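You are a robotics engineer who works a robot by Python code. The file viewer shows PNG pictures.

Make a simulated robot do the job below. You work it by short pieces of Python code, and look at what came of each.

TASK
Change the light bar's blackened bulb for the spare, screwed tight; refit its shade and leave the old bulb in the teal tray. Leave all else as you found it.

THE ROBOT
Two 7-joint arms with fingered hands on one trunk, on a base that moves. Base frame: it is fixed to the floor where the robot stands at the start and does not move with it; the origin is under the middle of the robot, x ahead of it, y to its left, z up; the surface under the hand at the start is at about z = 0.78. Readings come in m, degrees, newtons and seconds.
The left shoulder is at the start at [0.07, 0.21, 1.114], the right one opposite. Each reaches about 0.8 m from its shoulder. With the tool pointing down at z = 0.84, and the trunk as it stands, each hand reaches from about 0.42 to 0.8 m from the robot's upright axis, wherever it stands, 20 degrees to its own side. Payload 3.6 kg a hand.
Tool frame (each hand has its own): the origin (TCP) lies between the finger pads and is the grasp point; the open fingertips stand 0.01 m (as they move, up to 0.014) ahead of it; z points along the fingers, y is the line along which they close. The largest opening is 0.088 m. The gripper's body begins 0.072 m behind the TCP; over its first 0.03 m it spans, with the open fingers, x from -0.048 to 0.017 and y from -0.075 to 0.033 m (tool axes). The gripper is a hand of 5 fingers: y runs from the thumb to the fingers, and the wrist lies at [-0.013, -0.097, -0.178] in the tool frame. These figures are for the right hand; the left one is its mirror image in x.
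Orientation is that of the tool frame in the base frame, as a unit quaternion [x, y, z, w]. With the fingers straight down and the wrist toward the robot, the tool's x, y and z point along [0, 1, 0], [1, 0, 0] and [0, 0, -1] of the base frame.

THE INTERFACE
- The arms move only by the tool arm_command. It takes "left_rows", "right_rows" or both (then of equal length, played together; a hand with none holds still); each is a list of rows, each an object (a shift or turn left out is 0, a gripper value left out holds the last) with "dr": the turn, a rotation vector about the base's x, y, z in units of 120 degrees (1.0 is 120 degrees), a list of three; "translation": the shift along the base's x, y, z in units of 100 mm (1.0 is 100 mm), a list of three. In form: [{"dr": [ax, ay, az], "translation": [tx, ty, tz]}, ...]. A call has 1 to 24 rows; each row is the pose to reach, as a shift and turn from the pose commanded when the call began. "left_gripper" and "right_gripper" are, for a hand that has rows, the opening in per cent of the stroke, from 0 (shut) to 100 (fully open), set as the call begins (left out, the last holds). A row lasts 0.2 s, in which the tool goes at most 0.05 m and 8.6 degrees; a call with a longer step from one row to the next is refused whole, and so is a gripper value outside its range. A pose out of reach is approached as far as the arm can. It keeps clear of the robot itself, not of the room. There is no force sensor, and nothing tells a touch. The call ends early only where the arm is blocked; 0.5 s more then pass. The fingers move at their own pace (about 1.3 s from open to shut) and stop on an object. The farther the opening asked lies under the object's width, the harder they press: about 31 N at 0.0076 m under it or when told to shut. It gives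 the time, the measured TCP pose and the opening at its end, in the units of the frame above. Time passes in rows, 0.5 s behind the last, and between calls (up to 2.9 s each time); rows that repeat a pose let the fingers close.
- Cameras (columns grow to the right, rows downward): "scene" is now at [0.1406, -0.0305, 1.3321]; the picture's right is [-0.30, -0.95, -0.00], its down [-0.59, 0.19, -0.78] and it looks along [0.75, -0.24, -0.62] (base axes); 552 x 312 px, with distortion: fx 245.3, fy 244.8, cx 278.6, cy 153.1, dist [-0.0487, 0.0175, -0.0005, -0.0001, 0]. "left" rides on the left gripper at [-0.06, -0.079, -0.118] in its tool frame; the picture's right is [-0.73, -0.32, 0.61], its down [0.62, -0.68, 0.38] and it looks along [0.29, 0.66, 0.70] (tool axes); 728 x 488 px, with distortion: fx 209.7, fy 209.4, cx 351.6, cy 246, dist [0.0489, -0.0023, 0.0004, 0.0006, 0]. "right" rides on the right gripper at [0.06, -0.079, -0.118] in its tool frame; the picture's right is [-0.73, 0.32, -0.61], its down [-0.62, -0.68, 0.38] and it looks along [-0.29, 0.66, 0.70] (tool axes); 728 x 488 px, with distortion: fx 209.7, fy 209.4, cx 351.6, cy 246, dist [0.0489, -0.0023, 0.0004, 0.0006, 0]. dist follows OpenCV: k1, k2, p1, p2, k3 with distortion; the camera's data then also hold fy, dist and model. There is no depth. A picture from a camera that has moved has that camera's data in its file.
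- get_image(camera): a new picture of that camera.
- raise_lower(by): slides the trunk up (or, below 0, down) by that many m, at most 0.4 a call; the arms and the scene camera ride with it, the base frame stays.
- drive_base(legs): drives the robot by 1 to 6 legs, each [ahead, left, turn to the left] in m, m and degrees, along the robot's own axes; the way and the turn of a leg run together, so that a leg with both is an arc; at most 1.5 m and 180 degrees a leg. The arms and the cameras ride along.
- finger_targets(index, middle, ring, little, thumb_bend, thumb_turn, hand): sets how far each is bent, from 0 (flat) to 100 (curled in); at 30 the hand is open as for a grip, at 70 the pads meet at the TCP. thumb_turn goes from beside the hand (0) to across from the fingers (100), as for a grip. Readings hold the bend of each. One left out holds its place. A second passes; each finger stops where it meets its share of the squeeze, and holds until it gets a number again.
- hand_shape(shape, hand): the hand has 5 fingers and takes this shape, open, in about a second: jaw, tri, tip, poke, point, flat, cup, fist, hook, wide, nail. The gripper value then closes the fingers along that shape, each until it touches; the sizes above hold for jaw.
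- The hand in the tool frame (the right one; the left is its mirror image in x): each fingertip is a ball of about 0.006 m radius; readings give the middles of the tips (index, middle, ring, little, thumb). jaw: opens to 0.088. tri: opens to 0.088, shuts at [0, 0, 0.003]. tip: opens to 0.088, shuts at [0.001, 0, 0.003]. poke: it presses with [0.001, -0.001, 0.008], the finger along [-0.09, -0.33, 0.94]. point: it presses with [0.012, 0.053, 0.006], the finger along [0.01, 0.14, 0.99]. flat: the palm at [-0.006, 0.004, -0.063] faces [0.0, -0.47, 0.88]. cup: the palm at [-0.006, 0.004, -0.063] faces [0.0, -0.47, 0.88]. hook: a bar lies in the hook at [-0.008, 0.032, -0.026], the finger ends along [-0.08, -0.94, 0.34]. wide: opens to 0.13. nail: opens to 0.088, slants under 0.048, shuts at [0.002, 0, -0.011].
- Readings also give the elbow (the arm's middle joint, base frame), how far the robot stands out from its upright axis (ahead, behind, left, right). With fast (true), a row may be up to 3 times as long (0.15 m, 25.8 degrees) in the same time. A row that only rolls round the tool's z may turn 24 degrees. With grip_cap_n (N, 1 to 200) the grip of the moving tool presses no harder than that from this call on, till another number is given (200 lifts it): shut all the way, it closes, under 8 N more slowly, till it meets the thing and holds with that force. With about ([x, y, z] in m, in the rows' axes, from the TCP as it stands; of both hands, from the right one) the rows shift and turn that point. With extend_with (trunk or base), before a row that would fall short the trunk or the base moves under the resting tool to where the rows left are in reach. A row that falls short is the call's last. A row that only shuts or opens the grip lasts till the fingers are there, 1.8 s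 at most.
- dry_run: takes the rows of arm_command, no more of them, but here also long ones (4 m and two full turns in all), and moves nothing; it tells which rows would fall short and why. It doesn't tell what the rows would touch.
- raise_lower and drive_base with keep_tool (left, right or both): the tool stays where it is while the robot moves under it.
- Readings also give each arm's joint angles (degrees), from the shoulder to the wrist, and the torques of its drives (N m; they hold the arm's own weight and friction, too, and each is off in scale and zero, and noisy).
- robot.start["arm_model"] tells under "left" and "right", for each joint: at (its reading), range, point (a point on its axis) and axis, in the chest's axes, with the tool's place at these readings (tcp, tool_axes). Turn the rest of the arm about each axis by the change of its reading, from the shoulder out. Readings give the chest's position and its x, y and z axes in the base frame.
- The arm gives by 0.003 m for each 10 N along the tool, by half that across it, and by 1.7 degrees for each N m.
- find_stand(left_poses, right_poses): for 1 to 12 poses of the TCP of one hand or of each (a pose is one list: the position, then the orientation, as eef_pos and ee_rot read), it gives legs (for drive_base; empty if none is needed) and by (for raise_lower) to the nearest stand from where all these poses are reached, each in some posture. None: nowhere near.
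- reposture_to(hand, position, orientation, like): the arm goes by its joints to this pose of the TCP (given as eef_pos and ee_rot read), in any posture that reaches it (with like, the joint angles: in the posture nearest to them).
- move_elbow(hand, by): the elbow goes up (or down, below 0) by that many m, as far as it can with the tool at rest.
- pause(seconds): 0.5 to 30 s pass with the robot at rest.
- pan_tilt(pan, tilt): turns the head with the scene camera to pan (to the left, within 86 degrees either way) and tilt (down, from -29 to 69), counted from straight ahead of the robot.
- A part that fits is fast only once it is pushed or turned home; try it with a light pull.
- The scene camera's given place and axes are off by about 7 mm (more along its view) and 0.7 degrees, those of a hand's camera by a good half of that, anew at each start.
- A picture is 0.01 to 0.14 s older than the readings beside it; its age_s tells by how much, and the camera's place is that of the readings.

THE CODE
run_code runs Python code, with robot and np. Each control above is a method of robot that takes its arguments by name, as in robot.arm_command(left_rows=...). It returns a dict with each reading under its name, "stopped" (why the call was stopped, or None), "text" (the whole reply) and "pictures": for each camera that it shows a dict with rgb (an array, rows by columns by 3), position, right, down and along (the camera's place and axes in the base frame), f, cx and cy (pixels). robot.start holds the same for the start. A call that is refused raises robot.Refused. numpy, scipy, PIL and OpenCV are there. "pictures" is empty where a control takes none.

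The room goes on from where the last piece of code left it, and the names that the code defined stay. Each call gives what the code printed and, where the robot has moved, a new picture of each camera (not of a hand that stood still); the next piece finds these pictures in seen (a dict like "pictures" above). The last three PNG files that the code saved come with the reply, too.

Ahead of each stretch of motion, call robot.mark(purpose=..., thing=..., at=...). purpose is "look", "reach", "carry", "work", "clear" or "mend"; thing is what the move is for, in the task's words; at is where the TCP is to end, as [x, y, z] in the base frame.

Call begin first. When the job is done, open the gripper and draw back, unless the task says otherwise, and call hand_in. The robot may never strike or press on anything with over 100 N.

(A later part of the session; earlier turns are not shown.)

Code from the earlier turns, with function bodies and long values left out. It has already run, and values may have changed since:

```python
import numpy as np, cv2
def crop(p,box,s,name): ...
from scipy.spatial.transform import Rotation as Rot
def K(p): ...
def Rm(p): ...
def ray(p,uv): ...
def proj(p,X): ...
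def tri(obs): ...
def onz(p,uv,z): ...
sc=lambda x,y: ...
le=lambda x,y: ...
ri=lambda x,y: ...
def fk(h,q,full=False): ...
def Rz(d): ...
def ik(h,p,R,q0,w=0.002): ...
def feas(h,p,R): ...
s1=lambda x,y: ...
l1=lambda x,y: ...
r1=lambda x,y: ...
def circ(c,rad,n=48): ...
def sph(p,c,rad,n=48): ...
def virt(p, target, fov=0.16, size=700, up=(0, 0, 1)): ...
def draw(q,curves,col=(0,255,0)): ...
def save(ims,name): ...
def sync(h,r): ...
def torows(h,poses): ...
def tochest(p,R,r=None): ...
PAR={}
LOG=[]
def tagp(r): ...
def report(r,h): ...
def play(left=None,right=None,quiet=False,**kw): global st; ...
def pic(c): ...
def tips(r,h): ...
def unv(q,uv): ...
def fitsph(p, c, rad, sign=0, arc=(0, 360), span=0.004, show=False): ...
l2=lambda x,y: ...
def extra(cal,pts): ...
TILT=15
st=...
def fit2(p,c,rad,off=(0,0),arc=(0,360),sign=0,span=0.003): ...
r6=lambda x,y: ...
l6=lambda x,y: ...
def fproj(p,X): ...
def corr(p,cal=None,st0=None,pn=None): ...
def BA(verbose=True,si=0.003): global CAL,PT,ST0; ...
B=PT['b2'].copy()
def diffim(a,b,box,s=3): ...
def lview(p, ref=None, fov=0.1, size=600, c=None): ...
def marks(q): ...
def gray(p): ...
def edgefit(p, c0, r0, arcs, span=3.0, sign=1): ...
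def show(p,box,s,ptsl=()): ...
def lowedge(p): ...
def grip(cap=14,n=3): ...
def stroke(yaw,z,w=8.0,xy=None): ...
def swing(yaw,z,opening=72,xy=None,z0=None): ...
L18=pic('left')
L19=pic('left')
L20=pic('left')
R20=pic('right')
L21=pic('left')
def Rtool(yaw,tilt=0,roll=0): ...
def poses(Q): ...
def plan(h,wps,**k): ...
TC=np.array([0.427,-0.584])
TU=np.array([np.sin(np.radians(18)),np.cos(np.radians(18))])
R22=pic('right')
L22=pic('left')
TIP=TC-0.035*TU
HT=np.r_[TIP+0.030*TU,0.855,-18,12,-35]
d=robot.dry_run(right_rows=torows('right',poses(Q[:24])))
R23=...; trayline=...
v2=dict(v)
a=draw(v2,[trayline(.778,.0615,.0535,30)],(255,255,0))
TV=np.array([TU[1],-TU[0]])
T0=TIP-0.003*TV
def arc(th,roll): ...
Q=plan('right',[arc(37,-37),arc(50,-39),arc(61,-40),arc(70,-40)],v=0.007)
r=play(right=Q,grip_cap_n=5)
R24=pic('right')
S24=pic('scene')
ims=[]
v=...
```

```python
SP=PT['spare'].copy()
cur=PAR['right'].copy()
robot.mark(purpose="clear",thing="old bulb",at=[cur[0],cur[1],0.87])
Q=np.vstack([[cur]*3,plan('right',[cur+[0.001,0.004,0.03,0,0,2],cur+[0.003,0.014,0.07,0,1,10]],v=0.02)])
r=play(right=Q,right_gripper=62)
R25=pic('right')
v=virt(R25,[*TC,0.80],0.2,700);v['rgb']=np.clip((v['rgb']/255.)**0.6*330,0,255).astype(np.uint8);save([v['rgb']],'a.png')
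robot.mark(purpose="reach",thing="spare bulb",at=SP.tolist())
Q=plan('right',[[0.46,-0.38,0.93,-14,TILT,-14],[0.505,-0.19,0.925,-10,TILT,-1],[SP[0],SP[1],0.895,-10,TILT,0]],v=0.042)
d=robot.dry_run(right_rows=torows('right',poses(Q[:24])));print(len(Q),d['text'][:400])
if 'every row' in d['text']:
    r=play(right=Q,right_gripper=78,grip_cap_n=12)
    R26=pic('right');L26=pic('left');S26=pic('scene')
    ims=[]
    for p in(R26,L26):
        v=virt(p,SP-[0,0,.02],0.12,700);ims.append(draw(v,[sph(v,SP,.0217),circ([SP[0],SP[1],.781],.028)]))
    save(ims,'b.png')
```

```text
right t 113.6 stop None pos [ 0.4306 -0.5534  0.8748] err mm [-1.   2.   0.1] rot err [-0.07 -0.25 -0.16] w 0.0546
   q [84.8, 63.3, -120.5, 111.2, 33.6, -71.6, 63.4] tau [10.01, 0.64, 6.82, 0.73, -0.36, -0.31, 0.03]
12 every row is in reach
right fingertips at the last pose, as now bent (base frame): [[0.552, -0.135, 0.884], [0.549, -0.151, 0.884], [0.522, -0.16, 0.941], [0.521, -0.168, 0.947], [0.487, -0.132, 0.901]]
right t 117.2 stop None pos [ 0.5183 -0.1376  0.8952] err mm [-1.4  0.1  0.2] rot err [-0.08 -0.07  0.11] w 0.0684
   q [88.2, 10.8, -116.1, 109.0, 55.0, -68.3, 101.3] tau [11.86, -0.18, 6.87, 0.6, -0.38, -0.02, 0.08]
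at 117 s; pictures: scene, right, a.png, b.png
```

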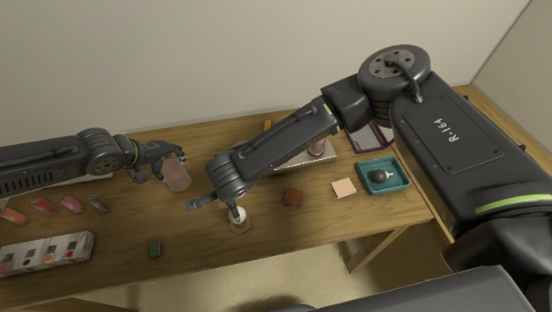

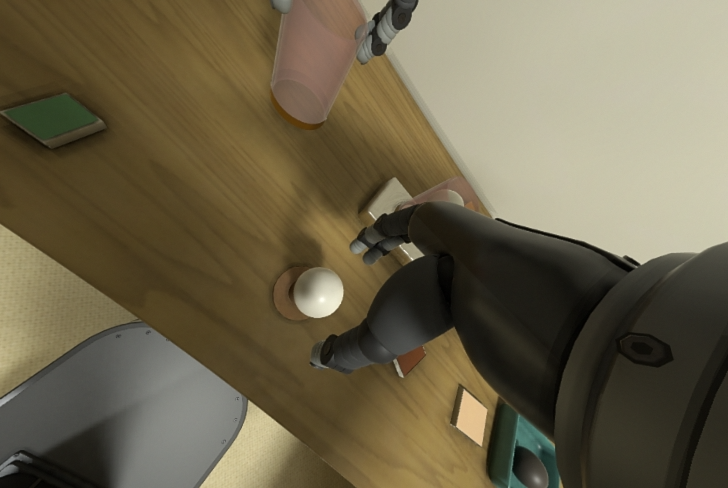

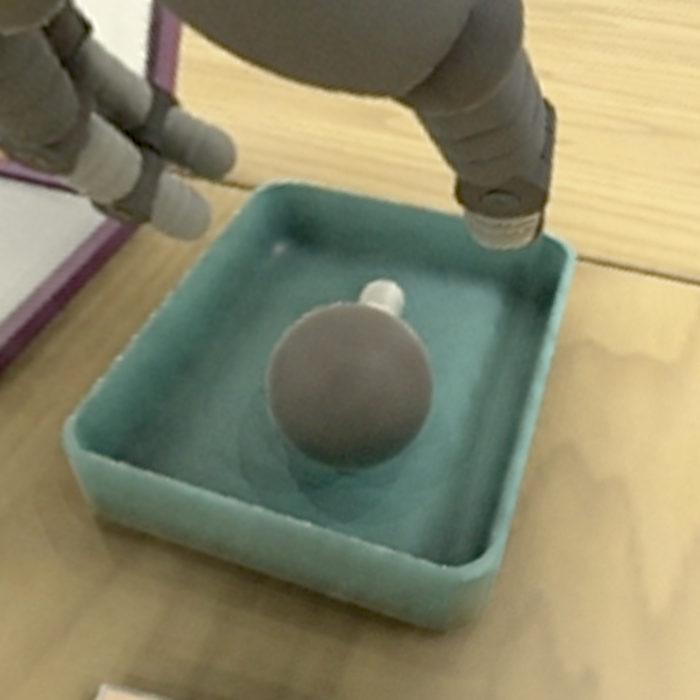

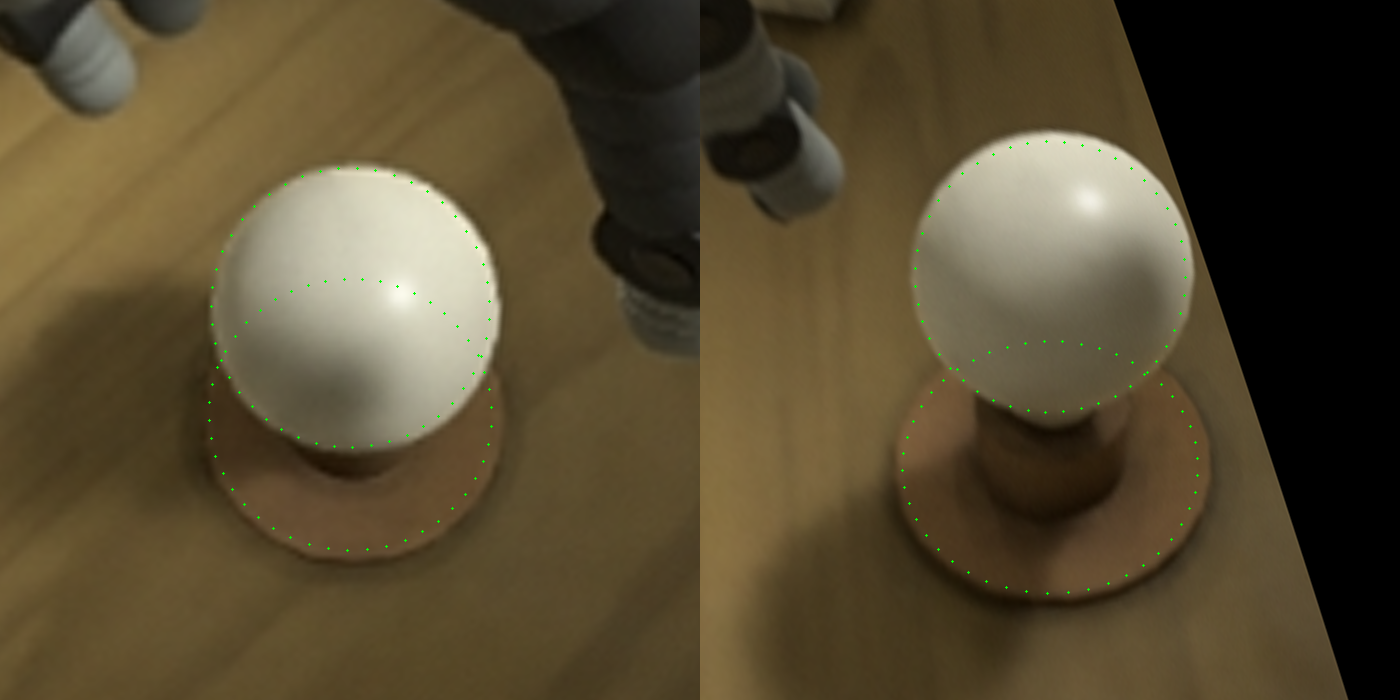

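```python
obs=[];ims=[]
for p in(R26,L26):
    uv,rad,im=fit2(p,SP,.0222);obs.append((corr(p),uv));ims.append(im);print(uv,rad)
X,e=tri(obs);print(X,e)
def intool(p,r,h='right'):
    Rr=Rot.from_quat(r[h+'_ee_rot']).as_matrix();return Rr.T@(p-np.array(r[h+'_eef_pos']))
def globe(p,r,rad=0.022,c=None,arc=[(75,300)],sign=0):
    c=np.array(r['right_eef_pos']) if c is None else c
    uv,rr,im=fit2(p,c,rad,arc=arc,sign=sign);pc=corr(p);d=np.linalg.norm(c-pc['position'])*rad/rr
    return pc['position']+ray(pc,uv)*d,uv,rr,im
r22=[x for x in LOG if abs(x['clock']-103.7)<.2][0]
g,uv,rr,im=globe(R22,r22,0.0218,arc=[(-20,10),(130,330)]);ims.append(im);print(intool(g,r22),uv,rr)
save(ims,'a.png')
```

```text
[318.5298 291.1869] 0.02249689832237443
[646.4431 148.4847] 0.022787361920970625
[ 0.5191 -0.1379  0.8366] [array([ 0.2, -0. ]), array([0.3, 0.2])]
[ 0.0011 -0.0044 -0.0023] [349.5594 294.0602] 0.022481451432327628
at 117 s; pictures: a.png
```

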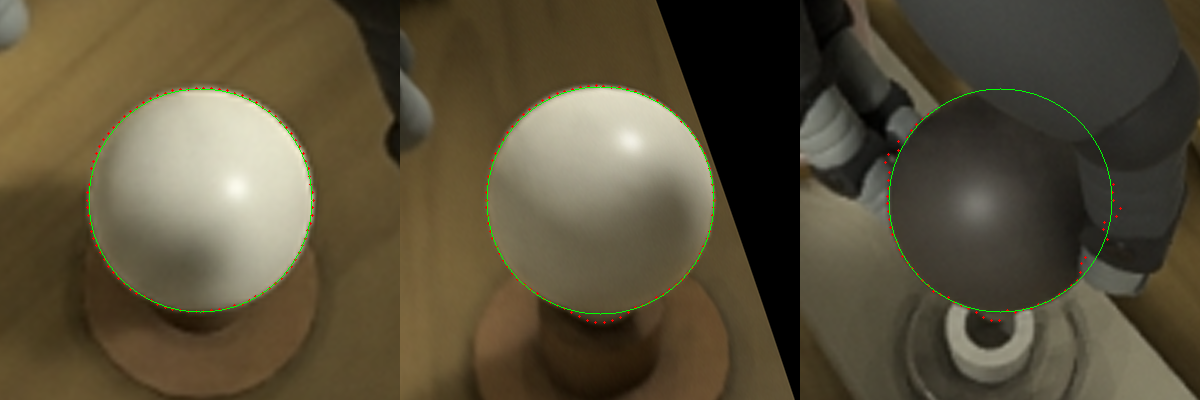

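```python
SP=X.copy()
GP=np.r_[SP-Rtool(-10,TILT)@np.array([-0.0005,-0.001,0.001]),-10,TILT,0]
r=play(right=plan('right',[GP],v=0.02))
R27=pic('right');g,uv,rr,im0=globe(R27,r,0.0225,c=SP,arc=[(130,400)]);print('before',intool(g,r),uv,rr)
r=grip(12);report(r,'right');print(r['right_fingertips'])
R28=pic('right');L28=pic('left');g,uv,rr,im1=globe(R28,r,0.0225,c=SP,arc=[(-20,10),(130,330)]);print('gripped',intool(g,r),uv,rr)
robot.mark(purpose="carry",thing="spare bulb",at=[B[0],B[1],B[2]+0.008])
r=play(right=plan('right',[GP+[0,0,0.03,0,0,0]],n=5));r29=r
R29=pic('right');L29=pic('left')
save([virt(p,SP-[0,0,.012],0.11,520)['rgb'] for p in(L26,L28,L29)],'a.png')
save([im0,im1],'b.png')
```

```text
right t 118.7 stop None pos [ 0.52   -0.1386  0.8364] err mm [-0.4 -0.9 -0.9] rot err [-0.08 -0.07  0.11] w 0.0684
   q [79.4, 9.6, -118.4, 101.6, 47.4, -65.5, 100.5] tau [11.82, -0.81, 6.91, 0.68, -0.37, -0.07, 0.09]
before [-0.0003 -0.0011 -0.0002] [348.1417 292.1836] 0.022498261043382324
right t 121.0 stop None pos [ 0.52   -0.1387  0.8364] err mm [-0.4 -1.  -0.9] rot err [-0.08 -0.07  0.11] w 0.0357
   q [79.4, 9.6, -118.4, 101.7, 47.3, -65.5, 100.6] tau [12.4, -0.82, 6.79, 0.87, -0.28, -0.03, 0.07]
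[[0.0071, 0.0229, 0.0034], [-0.0083, 0.02, 0.0027], [-0.0207, -0.0062, -0.0513], [-0.0301, -0.0071, -0.0555], [0.0007, -0.0278, 0.0018]]
gripped [-0.0004 -0.0018 -0.0001] [347.8968 293.3358] 0.02252605884401248
right t 122.6 stop None pos [ 0.5205 -0.1382  0.8676] err mm [ 0.1 -0.5  0.3] rot err [0.01 0.01 0.1 ] w 0.0335
   q [82.4, 11.0, -115.8, 105.4, 50.4, -68.2, 99.7] tau [12.74, -0.86, 7.35, 0.83, -0.21, -0.14, 0.03]
at 123 s; pictures: scene, right, a.png, b.png
```

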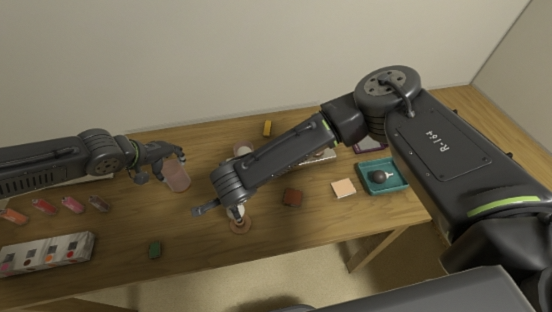

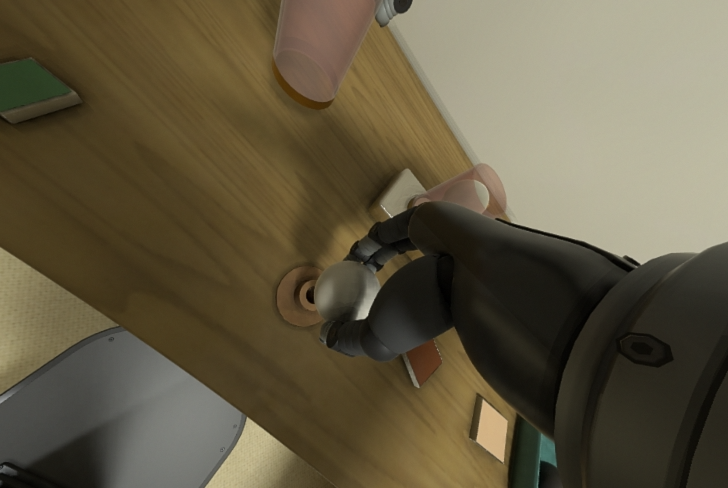

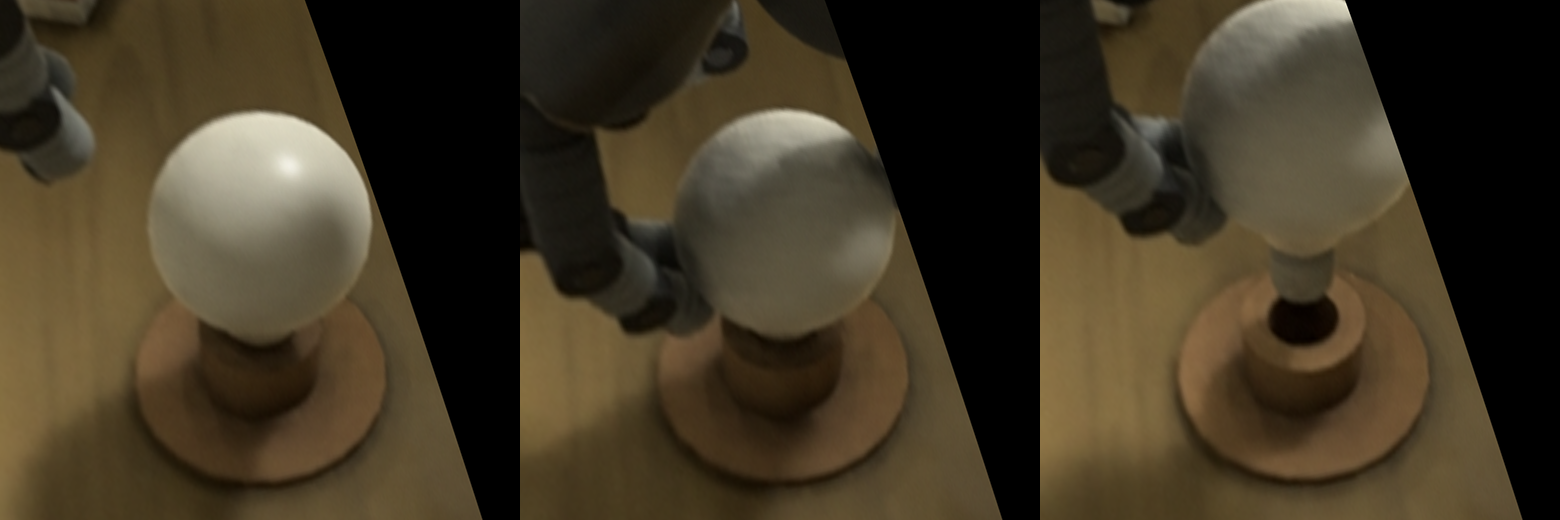

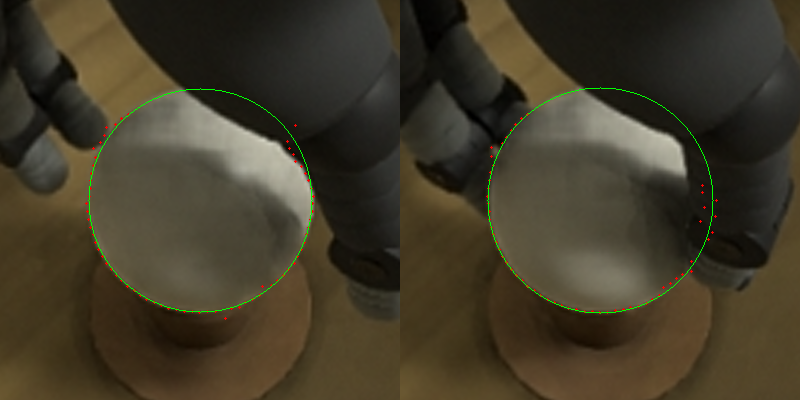

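```python
Q=plan('right',[[0.528,-0.165,0.905,5,TILT,0],[0.565,-0.27,0.932,45,TILT,0],[0.628,-0.338,0.922,85,TILT,0],[B[0],B[1],0.893,95,TILT,0]],v=0.035,w=8)
d=robot.dry_run(right_rows=torows('right',poses(Q[:24])));print(len(Q),d['text'][:400])
if 'every row' in d['text']:
    r=play(right=Q);r30=r
    R30=pic('right');L30=pic('left');S30=pic('scene')
    v=virt(lview(L30),B-[0,0,.015],0.1,700);v0=virt(lview(L22),B-[0,0,.015],0.1,700)
    save([v0['rgb'],v['rgb']],'a.png')
    save([show(p,(260,230,400,345),6) for p in(R22,R30)],'c.png')
    save([virt(S30,B-[0,0,.015],0.12,600)['rgb']],'b.png')
```

```text
15 every row is in reach
right fingertips at the last pose, as now bent (base frame): [[0.632, -0.327, 0.884], [0.646, -0.325, 0.885], [0.661, -0.333, 0.947], [0.67, -0.331, 0.951], [0.643, -0.373, 0.897]]
right t 126.2 stop None pos [ 0.6412 -0.3438  0.8921] err mm [ 0.6  1.5 -0.9] rot err [-0.09  0.3  -0.07] w 0.0337
   q [77.6, 17.3, -100.4, 48.3, 113.5, -70.1, -89.6] tau [15.89, -0.1, 5.63, 0.15, 0.28, 0.06, 0.05]
at 126 s; pictures: scene, right, a.png, c.png, b.png
```

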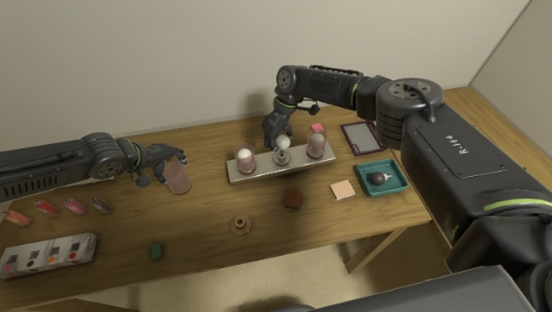

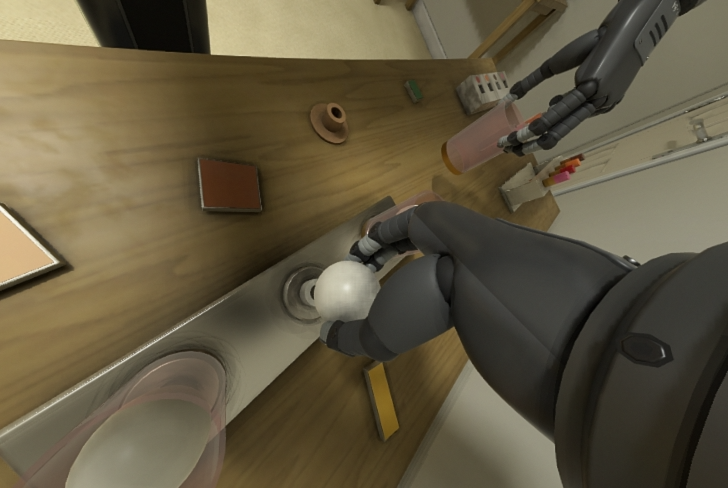

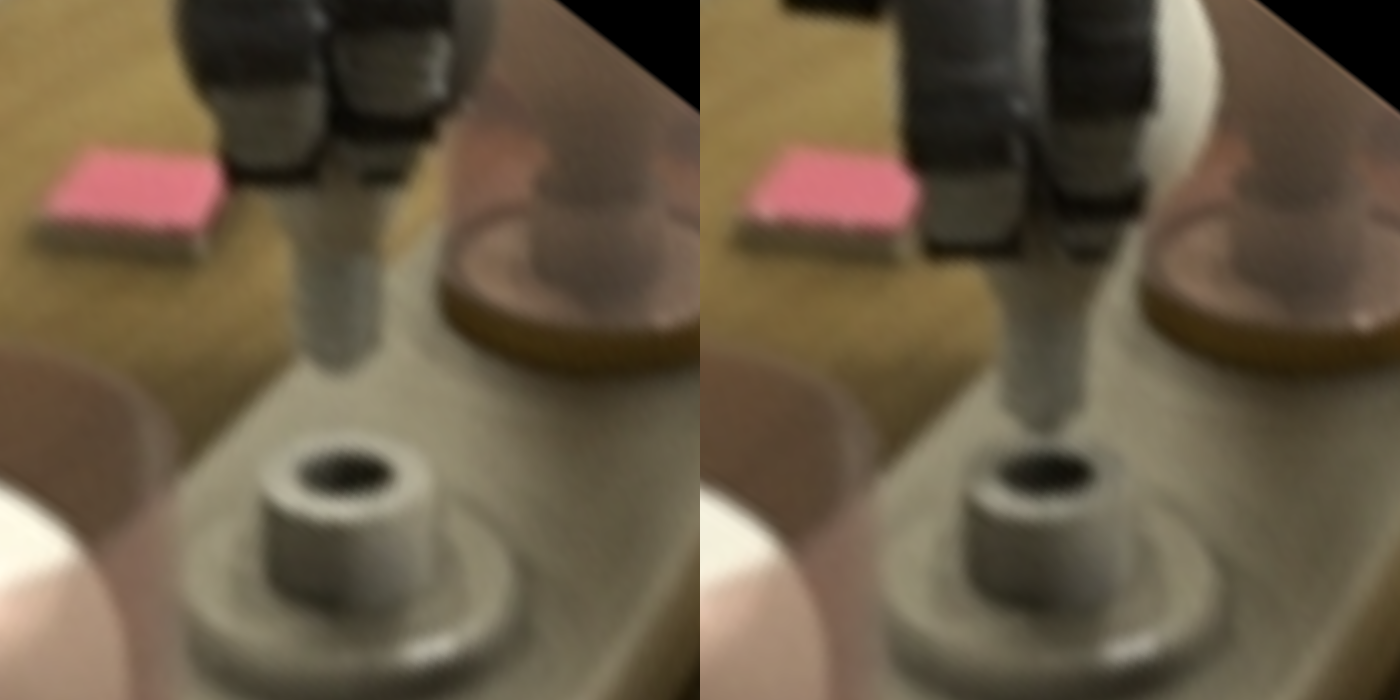

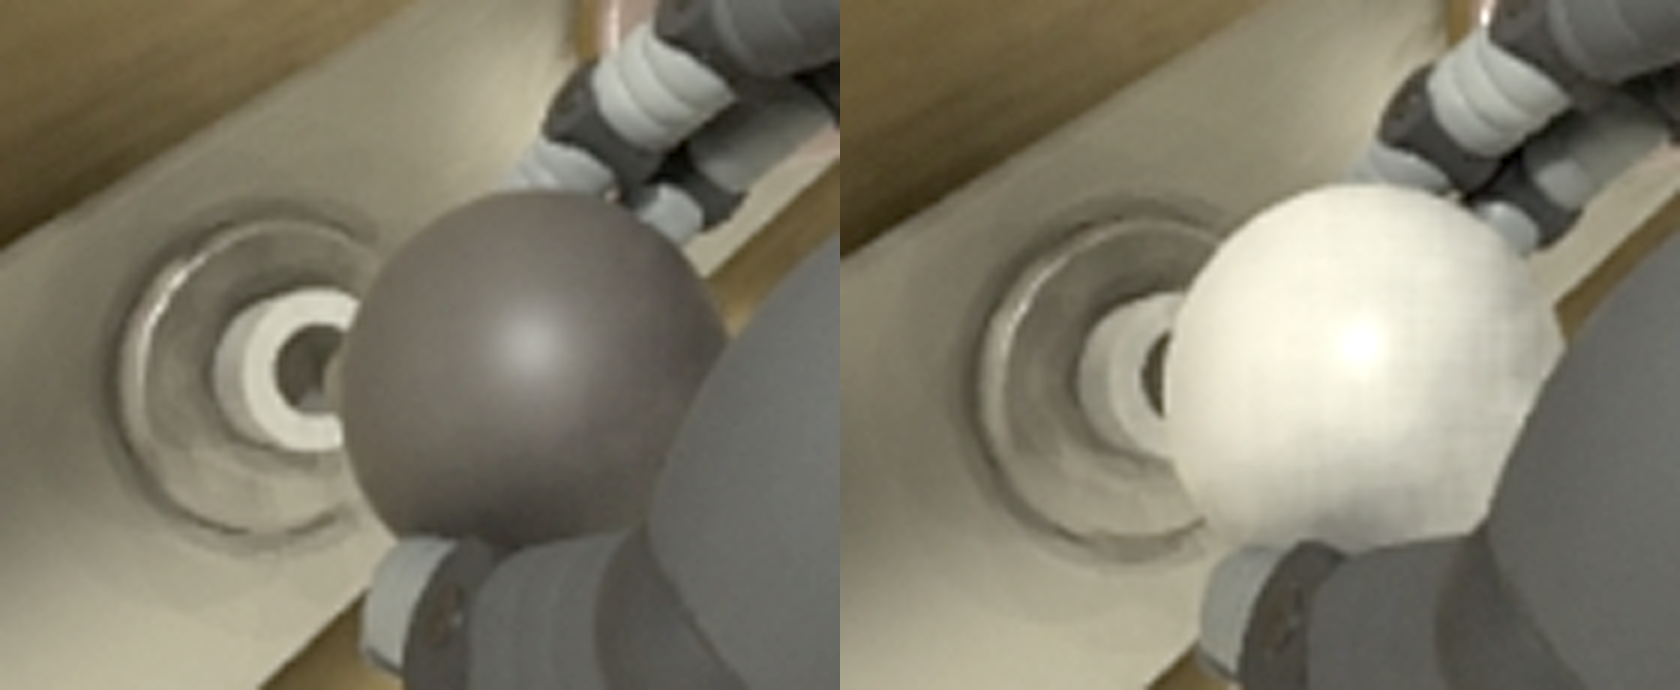

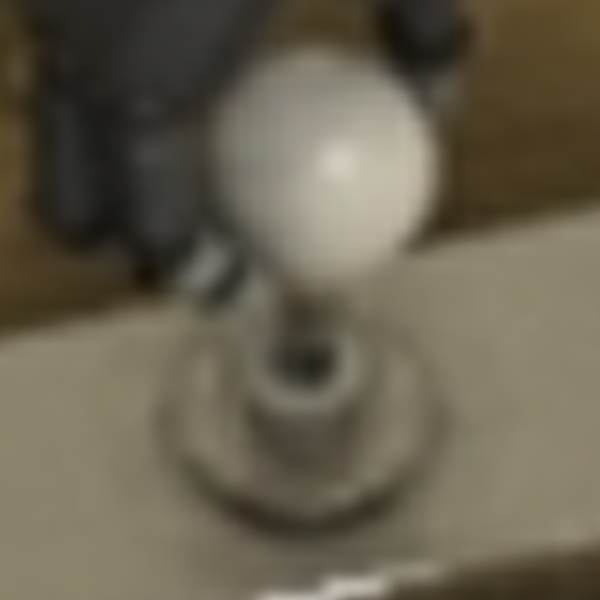

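```python
S30b=[pic('scene') for _ in range(4)];L30b=[pic('left') for _ in range(3)]
def avg(ps):
    q=dict(ps[0]);q['rgb']=np.mean([p['rgb'] for p in ps],0).astype(np.uint8);return q
Sa=avg([S30]+S30b);La=lview(avg([L30]+L30b))
H=np.array([B[0],B[1],0.8335])
ims=[];VV={}
for n,p in(('s',Sa),('l',La),('r',R30)):
    v=virt(p,H+[0,0,.022],0.11,660);VV[n]=v
    v['rgb']=np.clip((v['rgb']/255.)**0.8*290,0,255).astype(np.uint8)
    ax=np.array([H+[0,0,z] for z in np.arange(-.02,.07,.003)])
    ims.append(draw(v,[circ(H,.0125,30),circ(H,.007,16),circ(H-[0,0,.0195],.024),ax,sph(v,H+[0,0,.0585],.0225)]))
save(ims,'a.png')
```

```text
at 126 s; pictures: a.png
```

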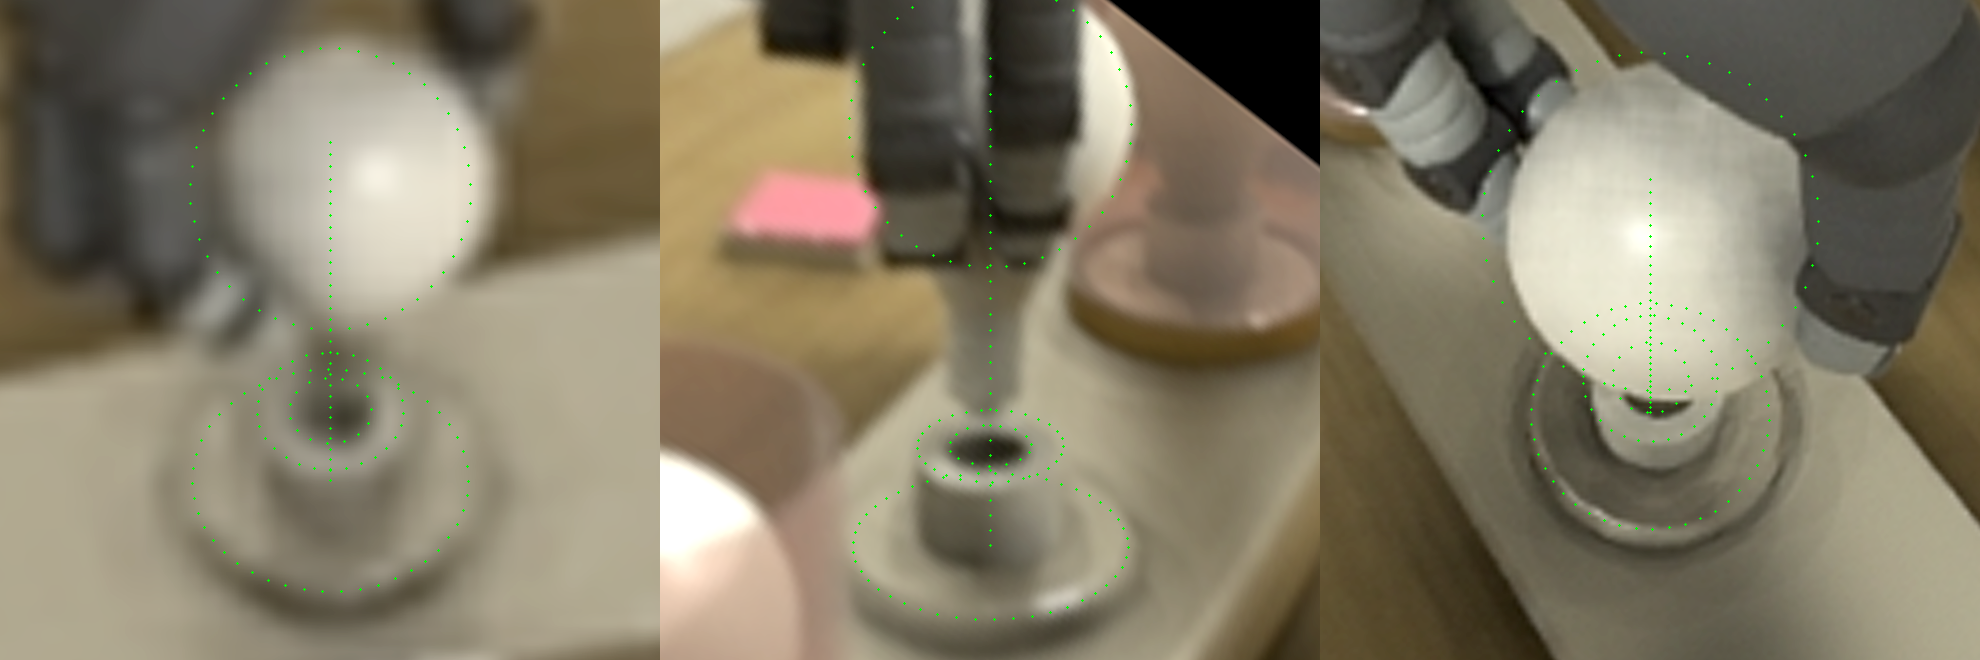

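```python
c=SP+[0,0,.031]
uv,rr,im=fit2(L29,c,.0225,arc=[(70,195),(300,325)]);print(uv,rr)
v=virt(L29,c-[0,0,.025],0.09,800);v['rgb']=np.clip((v['rgb']/255.)**0.7*330,0,255).astype(np.uint8)
pc=corr(L29);g=pc['position']+ray(pc,uv)*np.linalg.norm(c-pc['position'])*.0227/rr;print(g)
a=draw(v,[sph(v,g,.0227),np.array([g-[0,0,z] for z in np.arange(0,.075,.002)]),circ(g-[0,0,.049],.006,20)])
v=virt(Sa,H+[0,0,.012],0.07,800);b=np.clip((v['rgb'].astype(float)-50)*2.2,0,255).astype(np.uint8)
save([a,b],'a.png');save([im],'b.png')
for k in('r29','r30'):
    r_=globals()[k];print(r_['right_fingertips'])
for p,r_ in((R28,LOG[-3]),(R29,r29),(R30,r30)):
    g,uv,rr,im1=globe(p,r_,0.0225,arc=[(-20,10),(130,330)]);print(intool(g,r_),uv,rr)
```

```text
[669.0182 108.6179] 0.022832358165157125
[ 0.519  -0.1369  0.8686]
[[0.0069, 0.0215, 0.0044], [-0.0072, 0.0209, 0.0032], [-0.0211, -0.0037, -0.0553], [-0.0299, -0.0041, -0.059], [-0.0004, -0.028, 0.0034]]
[[0.0069, 0.0215, 0.0044], [-0.0072, 0.0209, 0.0032], [-0.0211, -0.0037, -0.0553], [-0.0299, -0.0041, -0.059], [-0.0004, -0.028, 0.0034]]
[-0.0003 -0.0021 -0.0005] [347.9889 293.4857] 0.022704232256300645
[ 0.0001 -0.0026  0.0004] [347.2115 293.4615] 0.022657945946137598
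[-0.0038  0.0046  0.0135] [345.6704 289.5512] 0.020517706265658322
at 126 s; pictures: a.png, b.png
```

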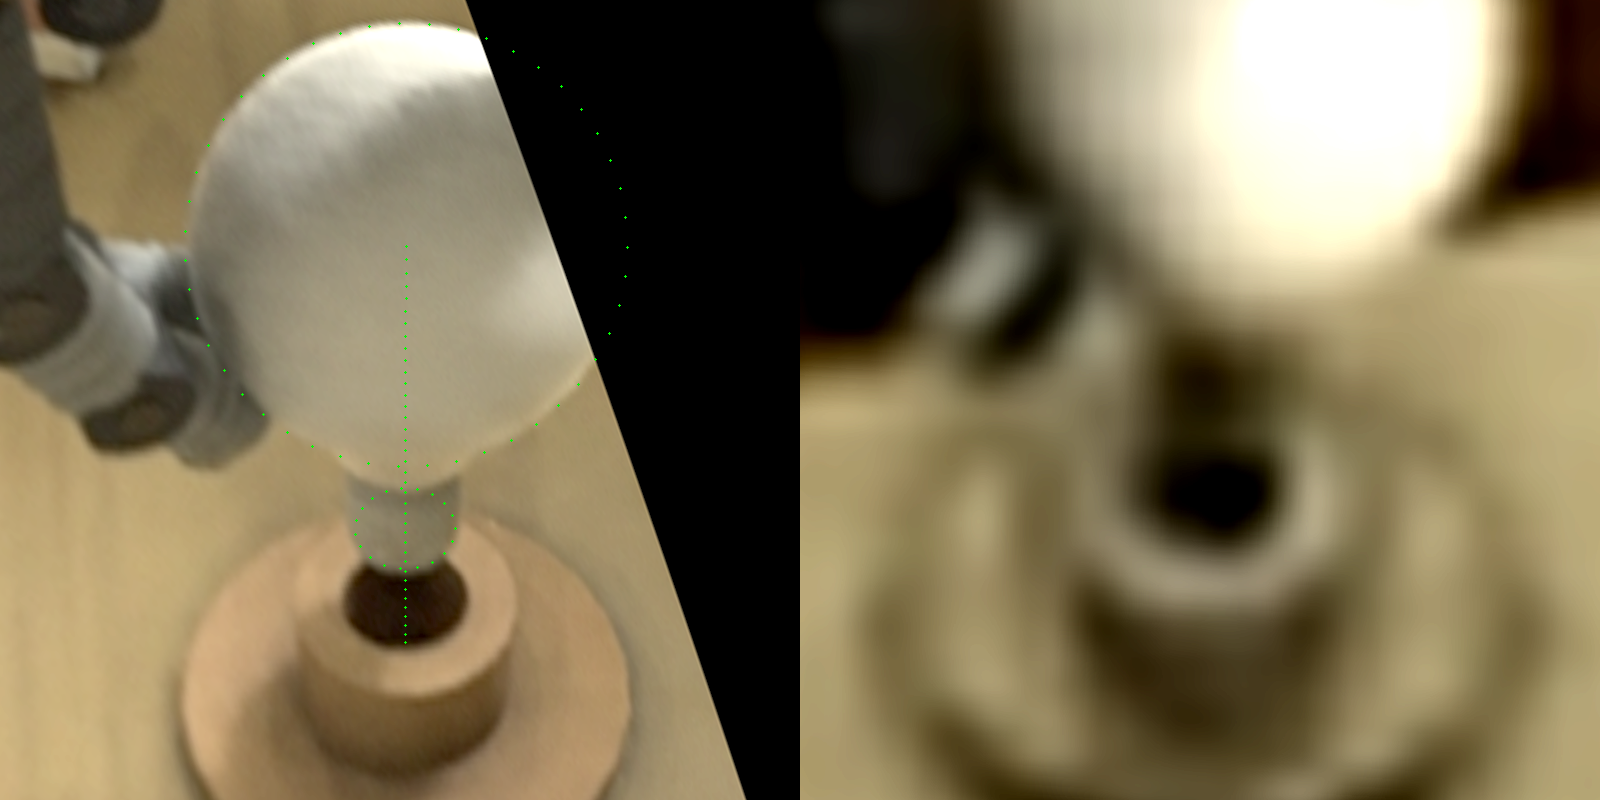

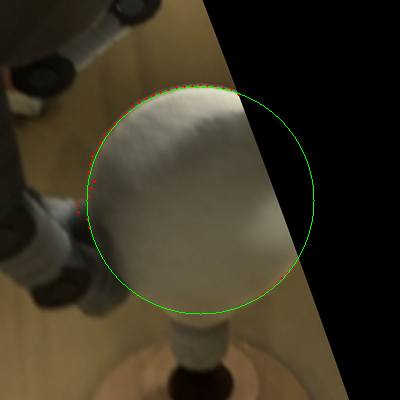

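```python
SX=np.array([0.6406,-0.3445]);OFF=np.array([0,-0.002,0])
def at(yaw,z): 
    o=Rtool(yaw,TILT)@OFF;return np.r_[SX-o[:2],z,yaw,TILT,0]
r=play(right=plan('right',[at(95,0.8875)],n=3));r31=r
def insview():
    Sa=avg([pic('scene') for _ in range(3)]);La=lview(avg([pic('left') for _ in range(2)]));Rr=pic('right');ims=[]
    for n,p in(('s',Sa),('l',La),('r',Rr)):
        v=virt(p,H+[0,0,.022],0.11,660)
        v['rgb']=np.clip((v['rgb']/255.)**0.8*290,0,255).astype(np.uint8)
        ax=np.array([H+[0,0,z] for z in np.arange(-.02,.07,.003)])
        ims.append(draw(v,[circ(H-[0,0,.0195],.024),ax,sph(v,np.r_[H[:2],st['right_eef_pos'][2]],.0225)]))
    save(ims,'a.png');return Sa,La,Rr
S31,L31,R31=insview()
```

```text
right t 127.2 stop None pos [ 0.6401 -0.3433  0.8861] err mm [-0.3 -0.7 -1.4] rot err [-0.2   0.2   0.06] w 0.0337
   q [76.9, 16.8, -100.3, 47.6, 113.1, -69.6, -90.1] tau [15.57, -0.82, 5.78, -0.18, 0.33, -0.01, 0.06]
at 127 s; pictures: scene, right, a.png
```

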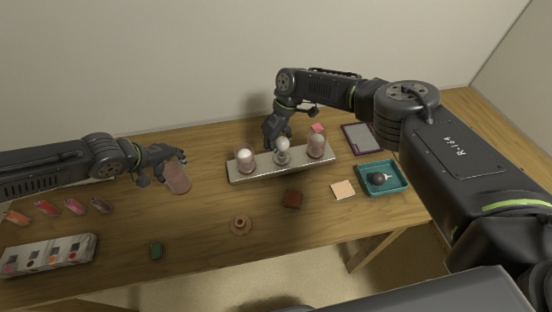

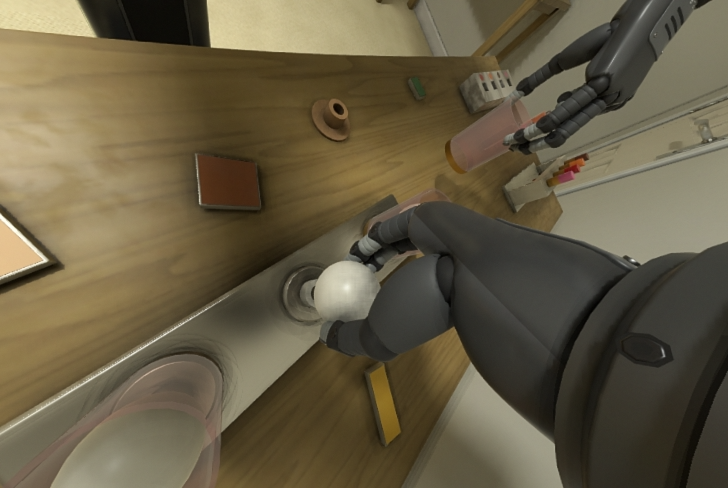

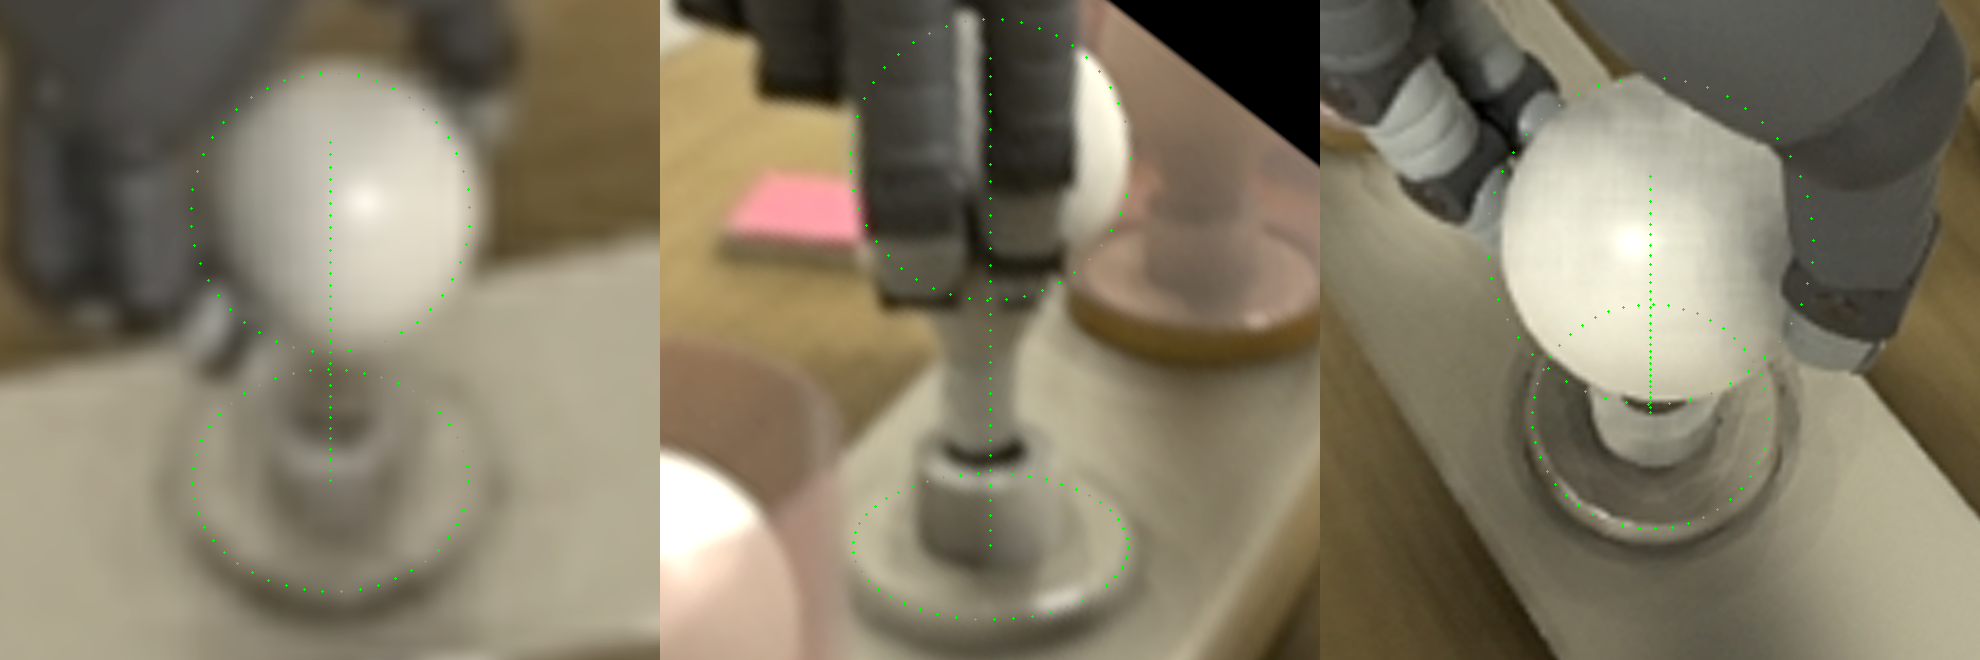

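```python
robot.mark(purpose="work",thing="spare bulb",at=[SX[0],SX[1],B[2]])
trim=np.array([-0.0008,0.0008,0,0,0,0])
Q=np.array([at(95,z)+trim for z in(0.8868,0.884,0.881,0.878,0.876,0.8748)])
r=play(right=Q);print(r['right_fingertips'])
S32,L32,R32=insview()
save([marks(lview(p)) for p in(L19,L21)]+[marks(L32)],'b.png')
```

```text
right t 129.0 stop None pos [ 0.6406 -0.343   0.8752] err mm [ 1.  -1.2  0.4] rot err [-0.08  0.2   0.06] w 0.0338
   q [75.5, 16.0, -100.0, 45.9, 112.7, -69.0, -91.1] tau [15.07, -0.31, 5.26, -0.27, 0.14, -0.29, 0.03]
[[0.0074, 0.0205, 0.0038], [-0.0072, 0.0209, 0.0032], [-0.0211, -0.0037, -0.0553], [-0.0299, -0.0041, -0.059], [-0.0008, -0.0273, 0.0021]]
at 129 s; pictures: scene, right, a.png, b.png
```

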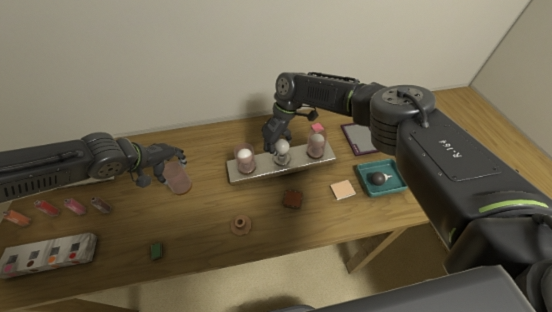

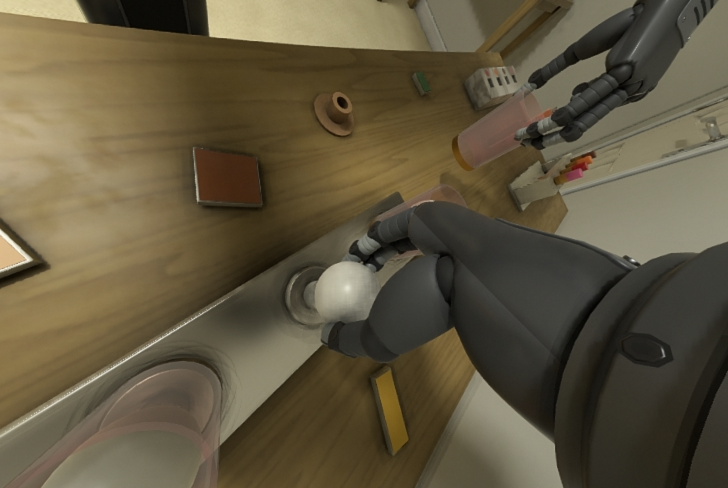

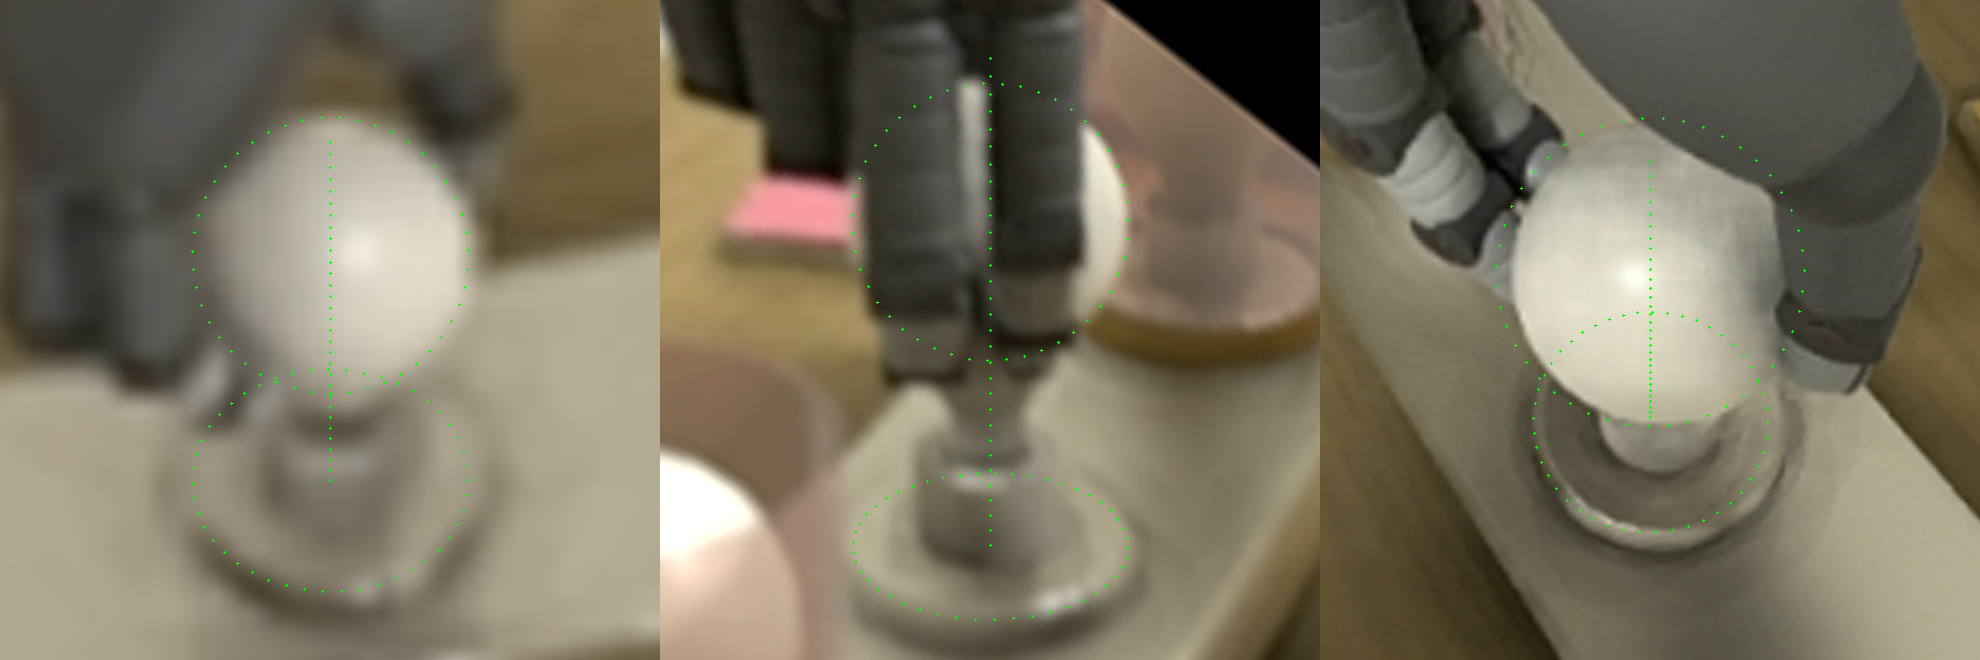

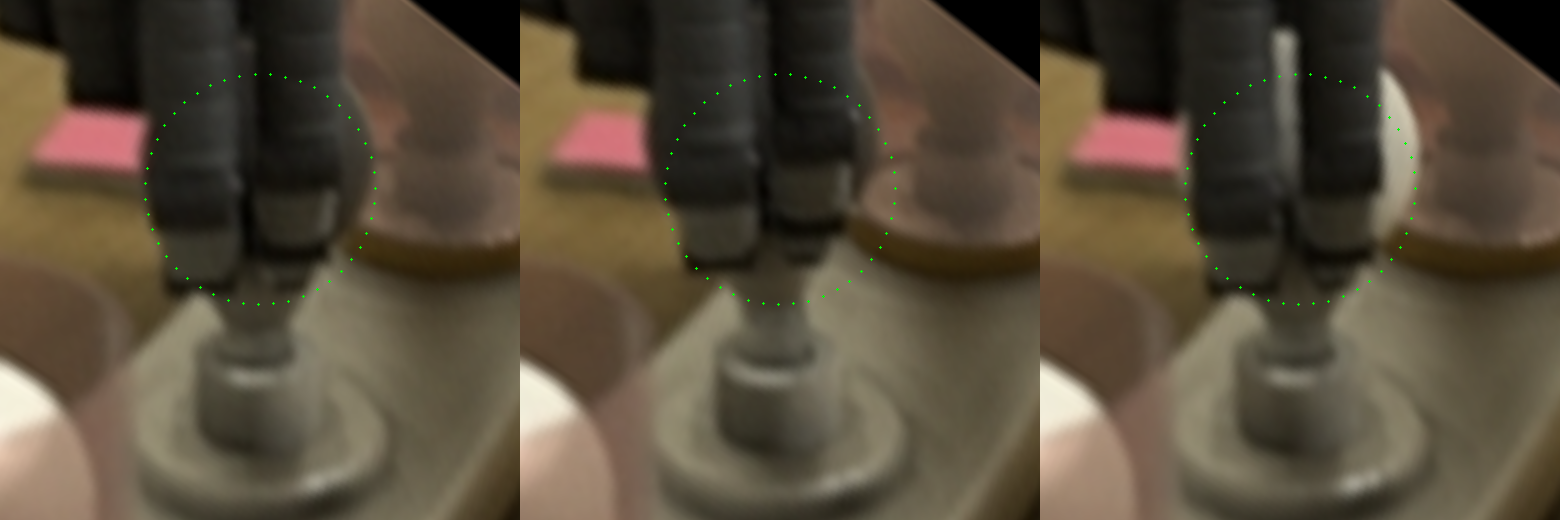

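```python
def turn(y0,y1,z0,z1,hold=0,w=8.2,**kw):
    keep=PAR['right'];PAR['right']=np.r_[SX,z0,y0,TILT,0]
    Q=plan('right',[np.r_[SX,z1,y1,TILT,0]],w=w);PAR['right']=keep
    Q=np.array([at(y0,z0)]*hold+[at(q[3],q[2]) for q in Q])
    r=play(right=Q,**kw);print('  ',r['right_fingertips'],r['right_bend']);return r
r=turn(95,-85,0.8738,0.8718,hold=1,grip_cap_n=14)
L33=lview(avg([pic('left') for _ in range(3)]));R33=pic('right')
save([marks(lview(p)) for p in(L20,L18)]+[marks(L33)],'b.png')
save([show(p,(280,250,390,345),7) for p in(R20,R33)],'c.png')
```

```text
right t 134.4 stop None pos [ 0.6399 -0.3488  0.8726] err mm [-0.9 -2.4  0.8] rot err [-0.29  0.15 -0.12] w 0.034
   q [85.1, 13.3, -120.6, 65.8, 78.4, -71.0, 126.2] tau [14.08, -0.97, 5.58, -1.11, -0.25, 0.08, 0.08]
   [[0.0076, 0.0198, 0.003], [-0.0078, 0.0198, 0.0034], [-0.0211, -0.0037, -0.0553], [-0.0299, -0.0041, -0.059], [-0.0008, -0.029, 0.0027]] [57.0, 57.0, 100.0, 100.0, 52.0, 100.0]
at 134 s; pictures: scene, right, b.png, c.png
```

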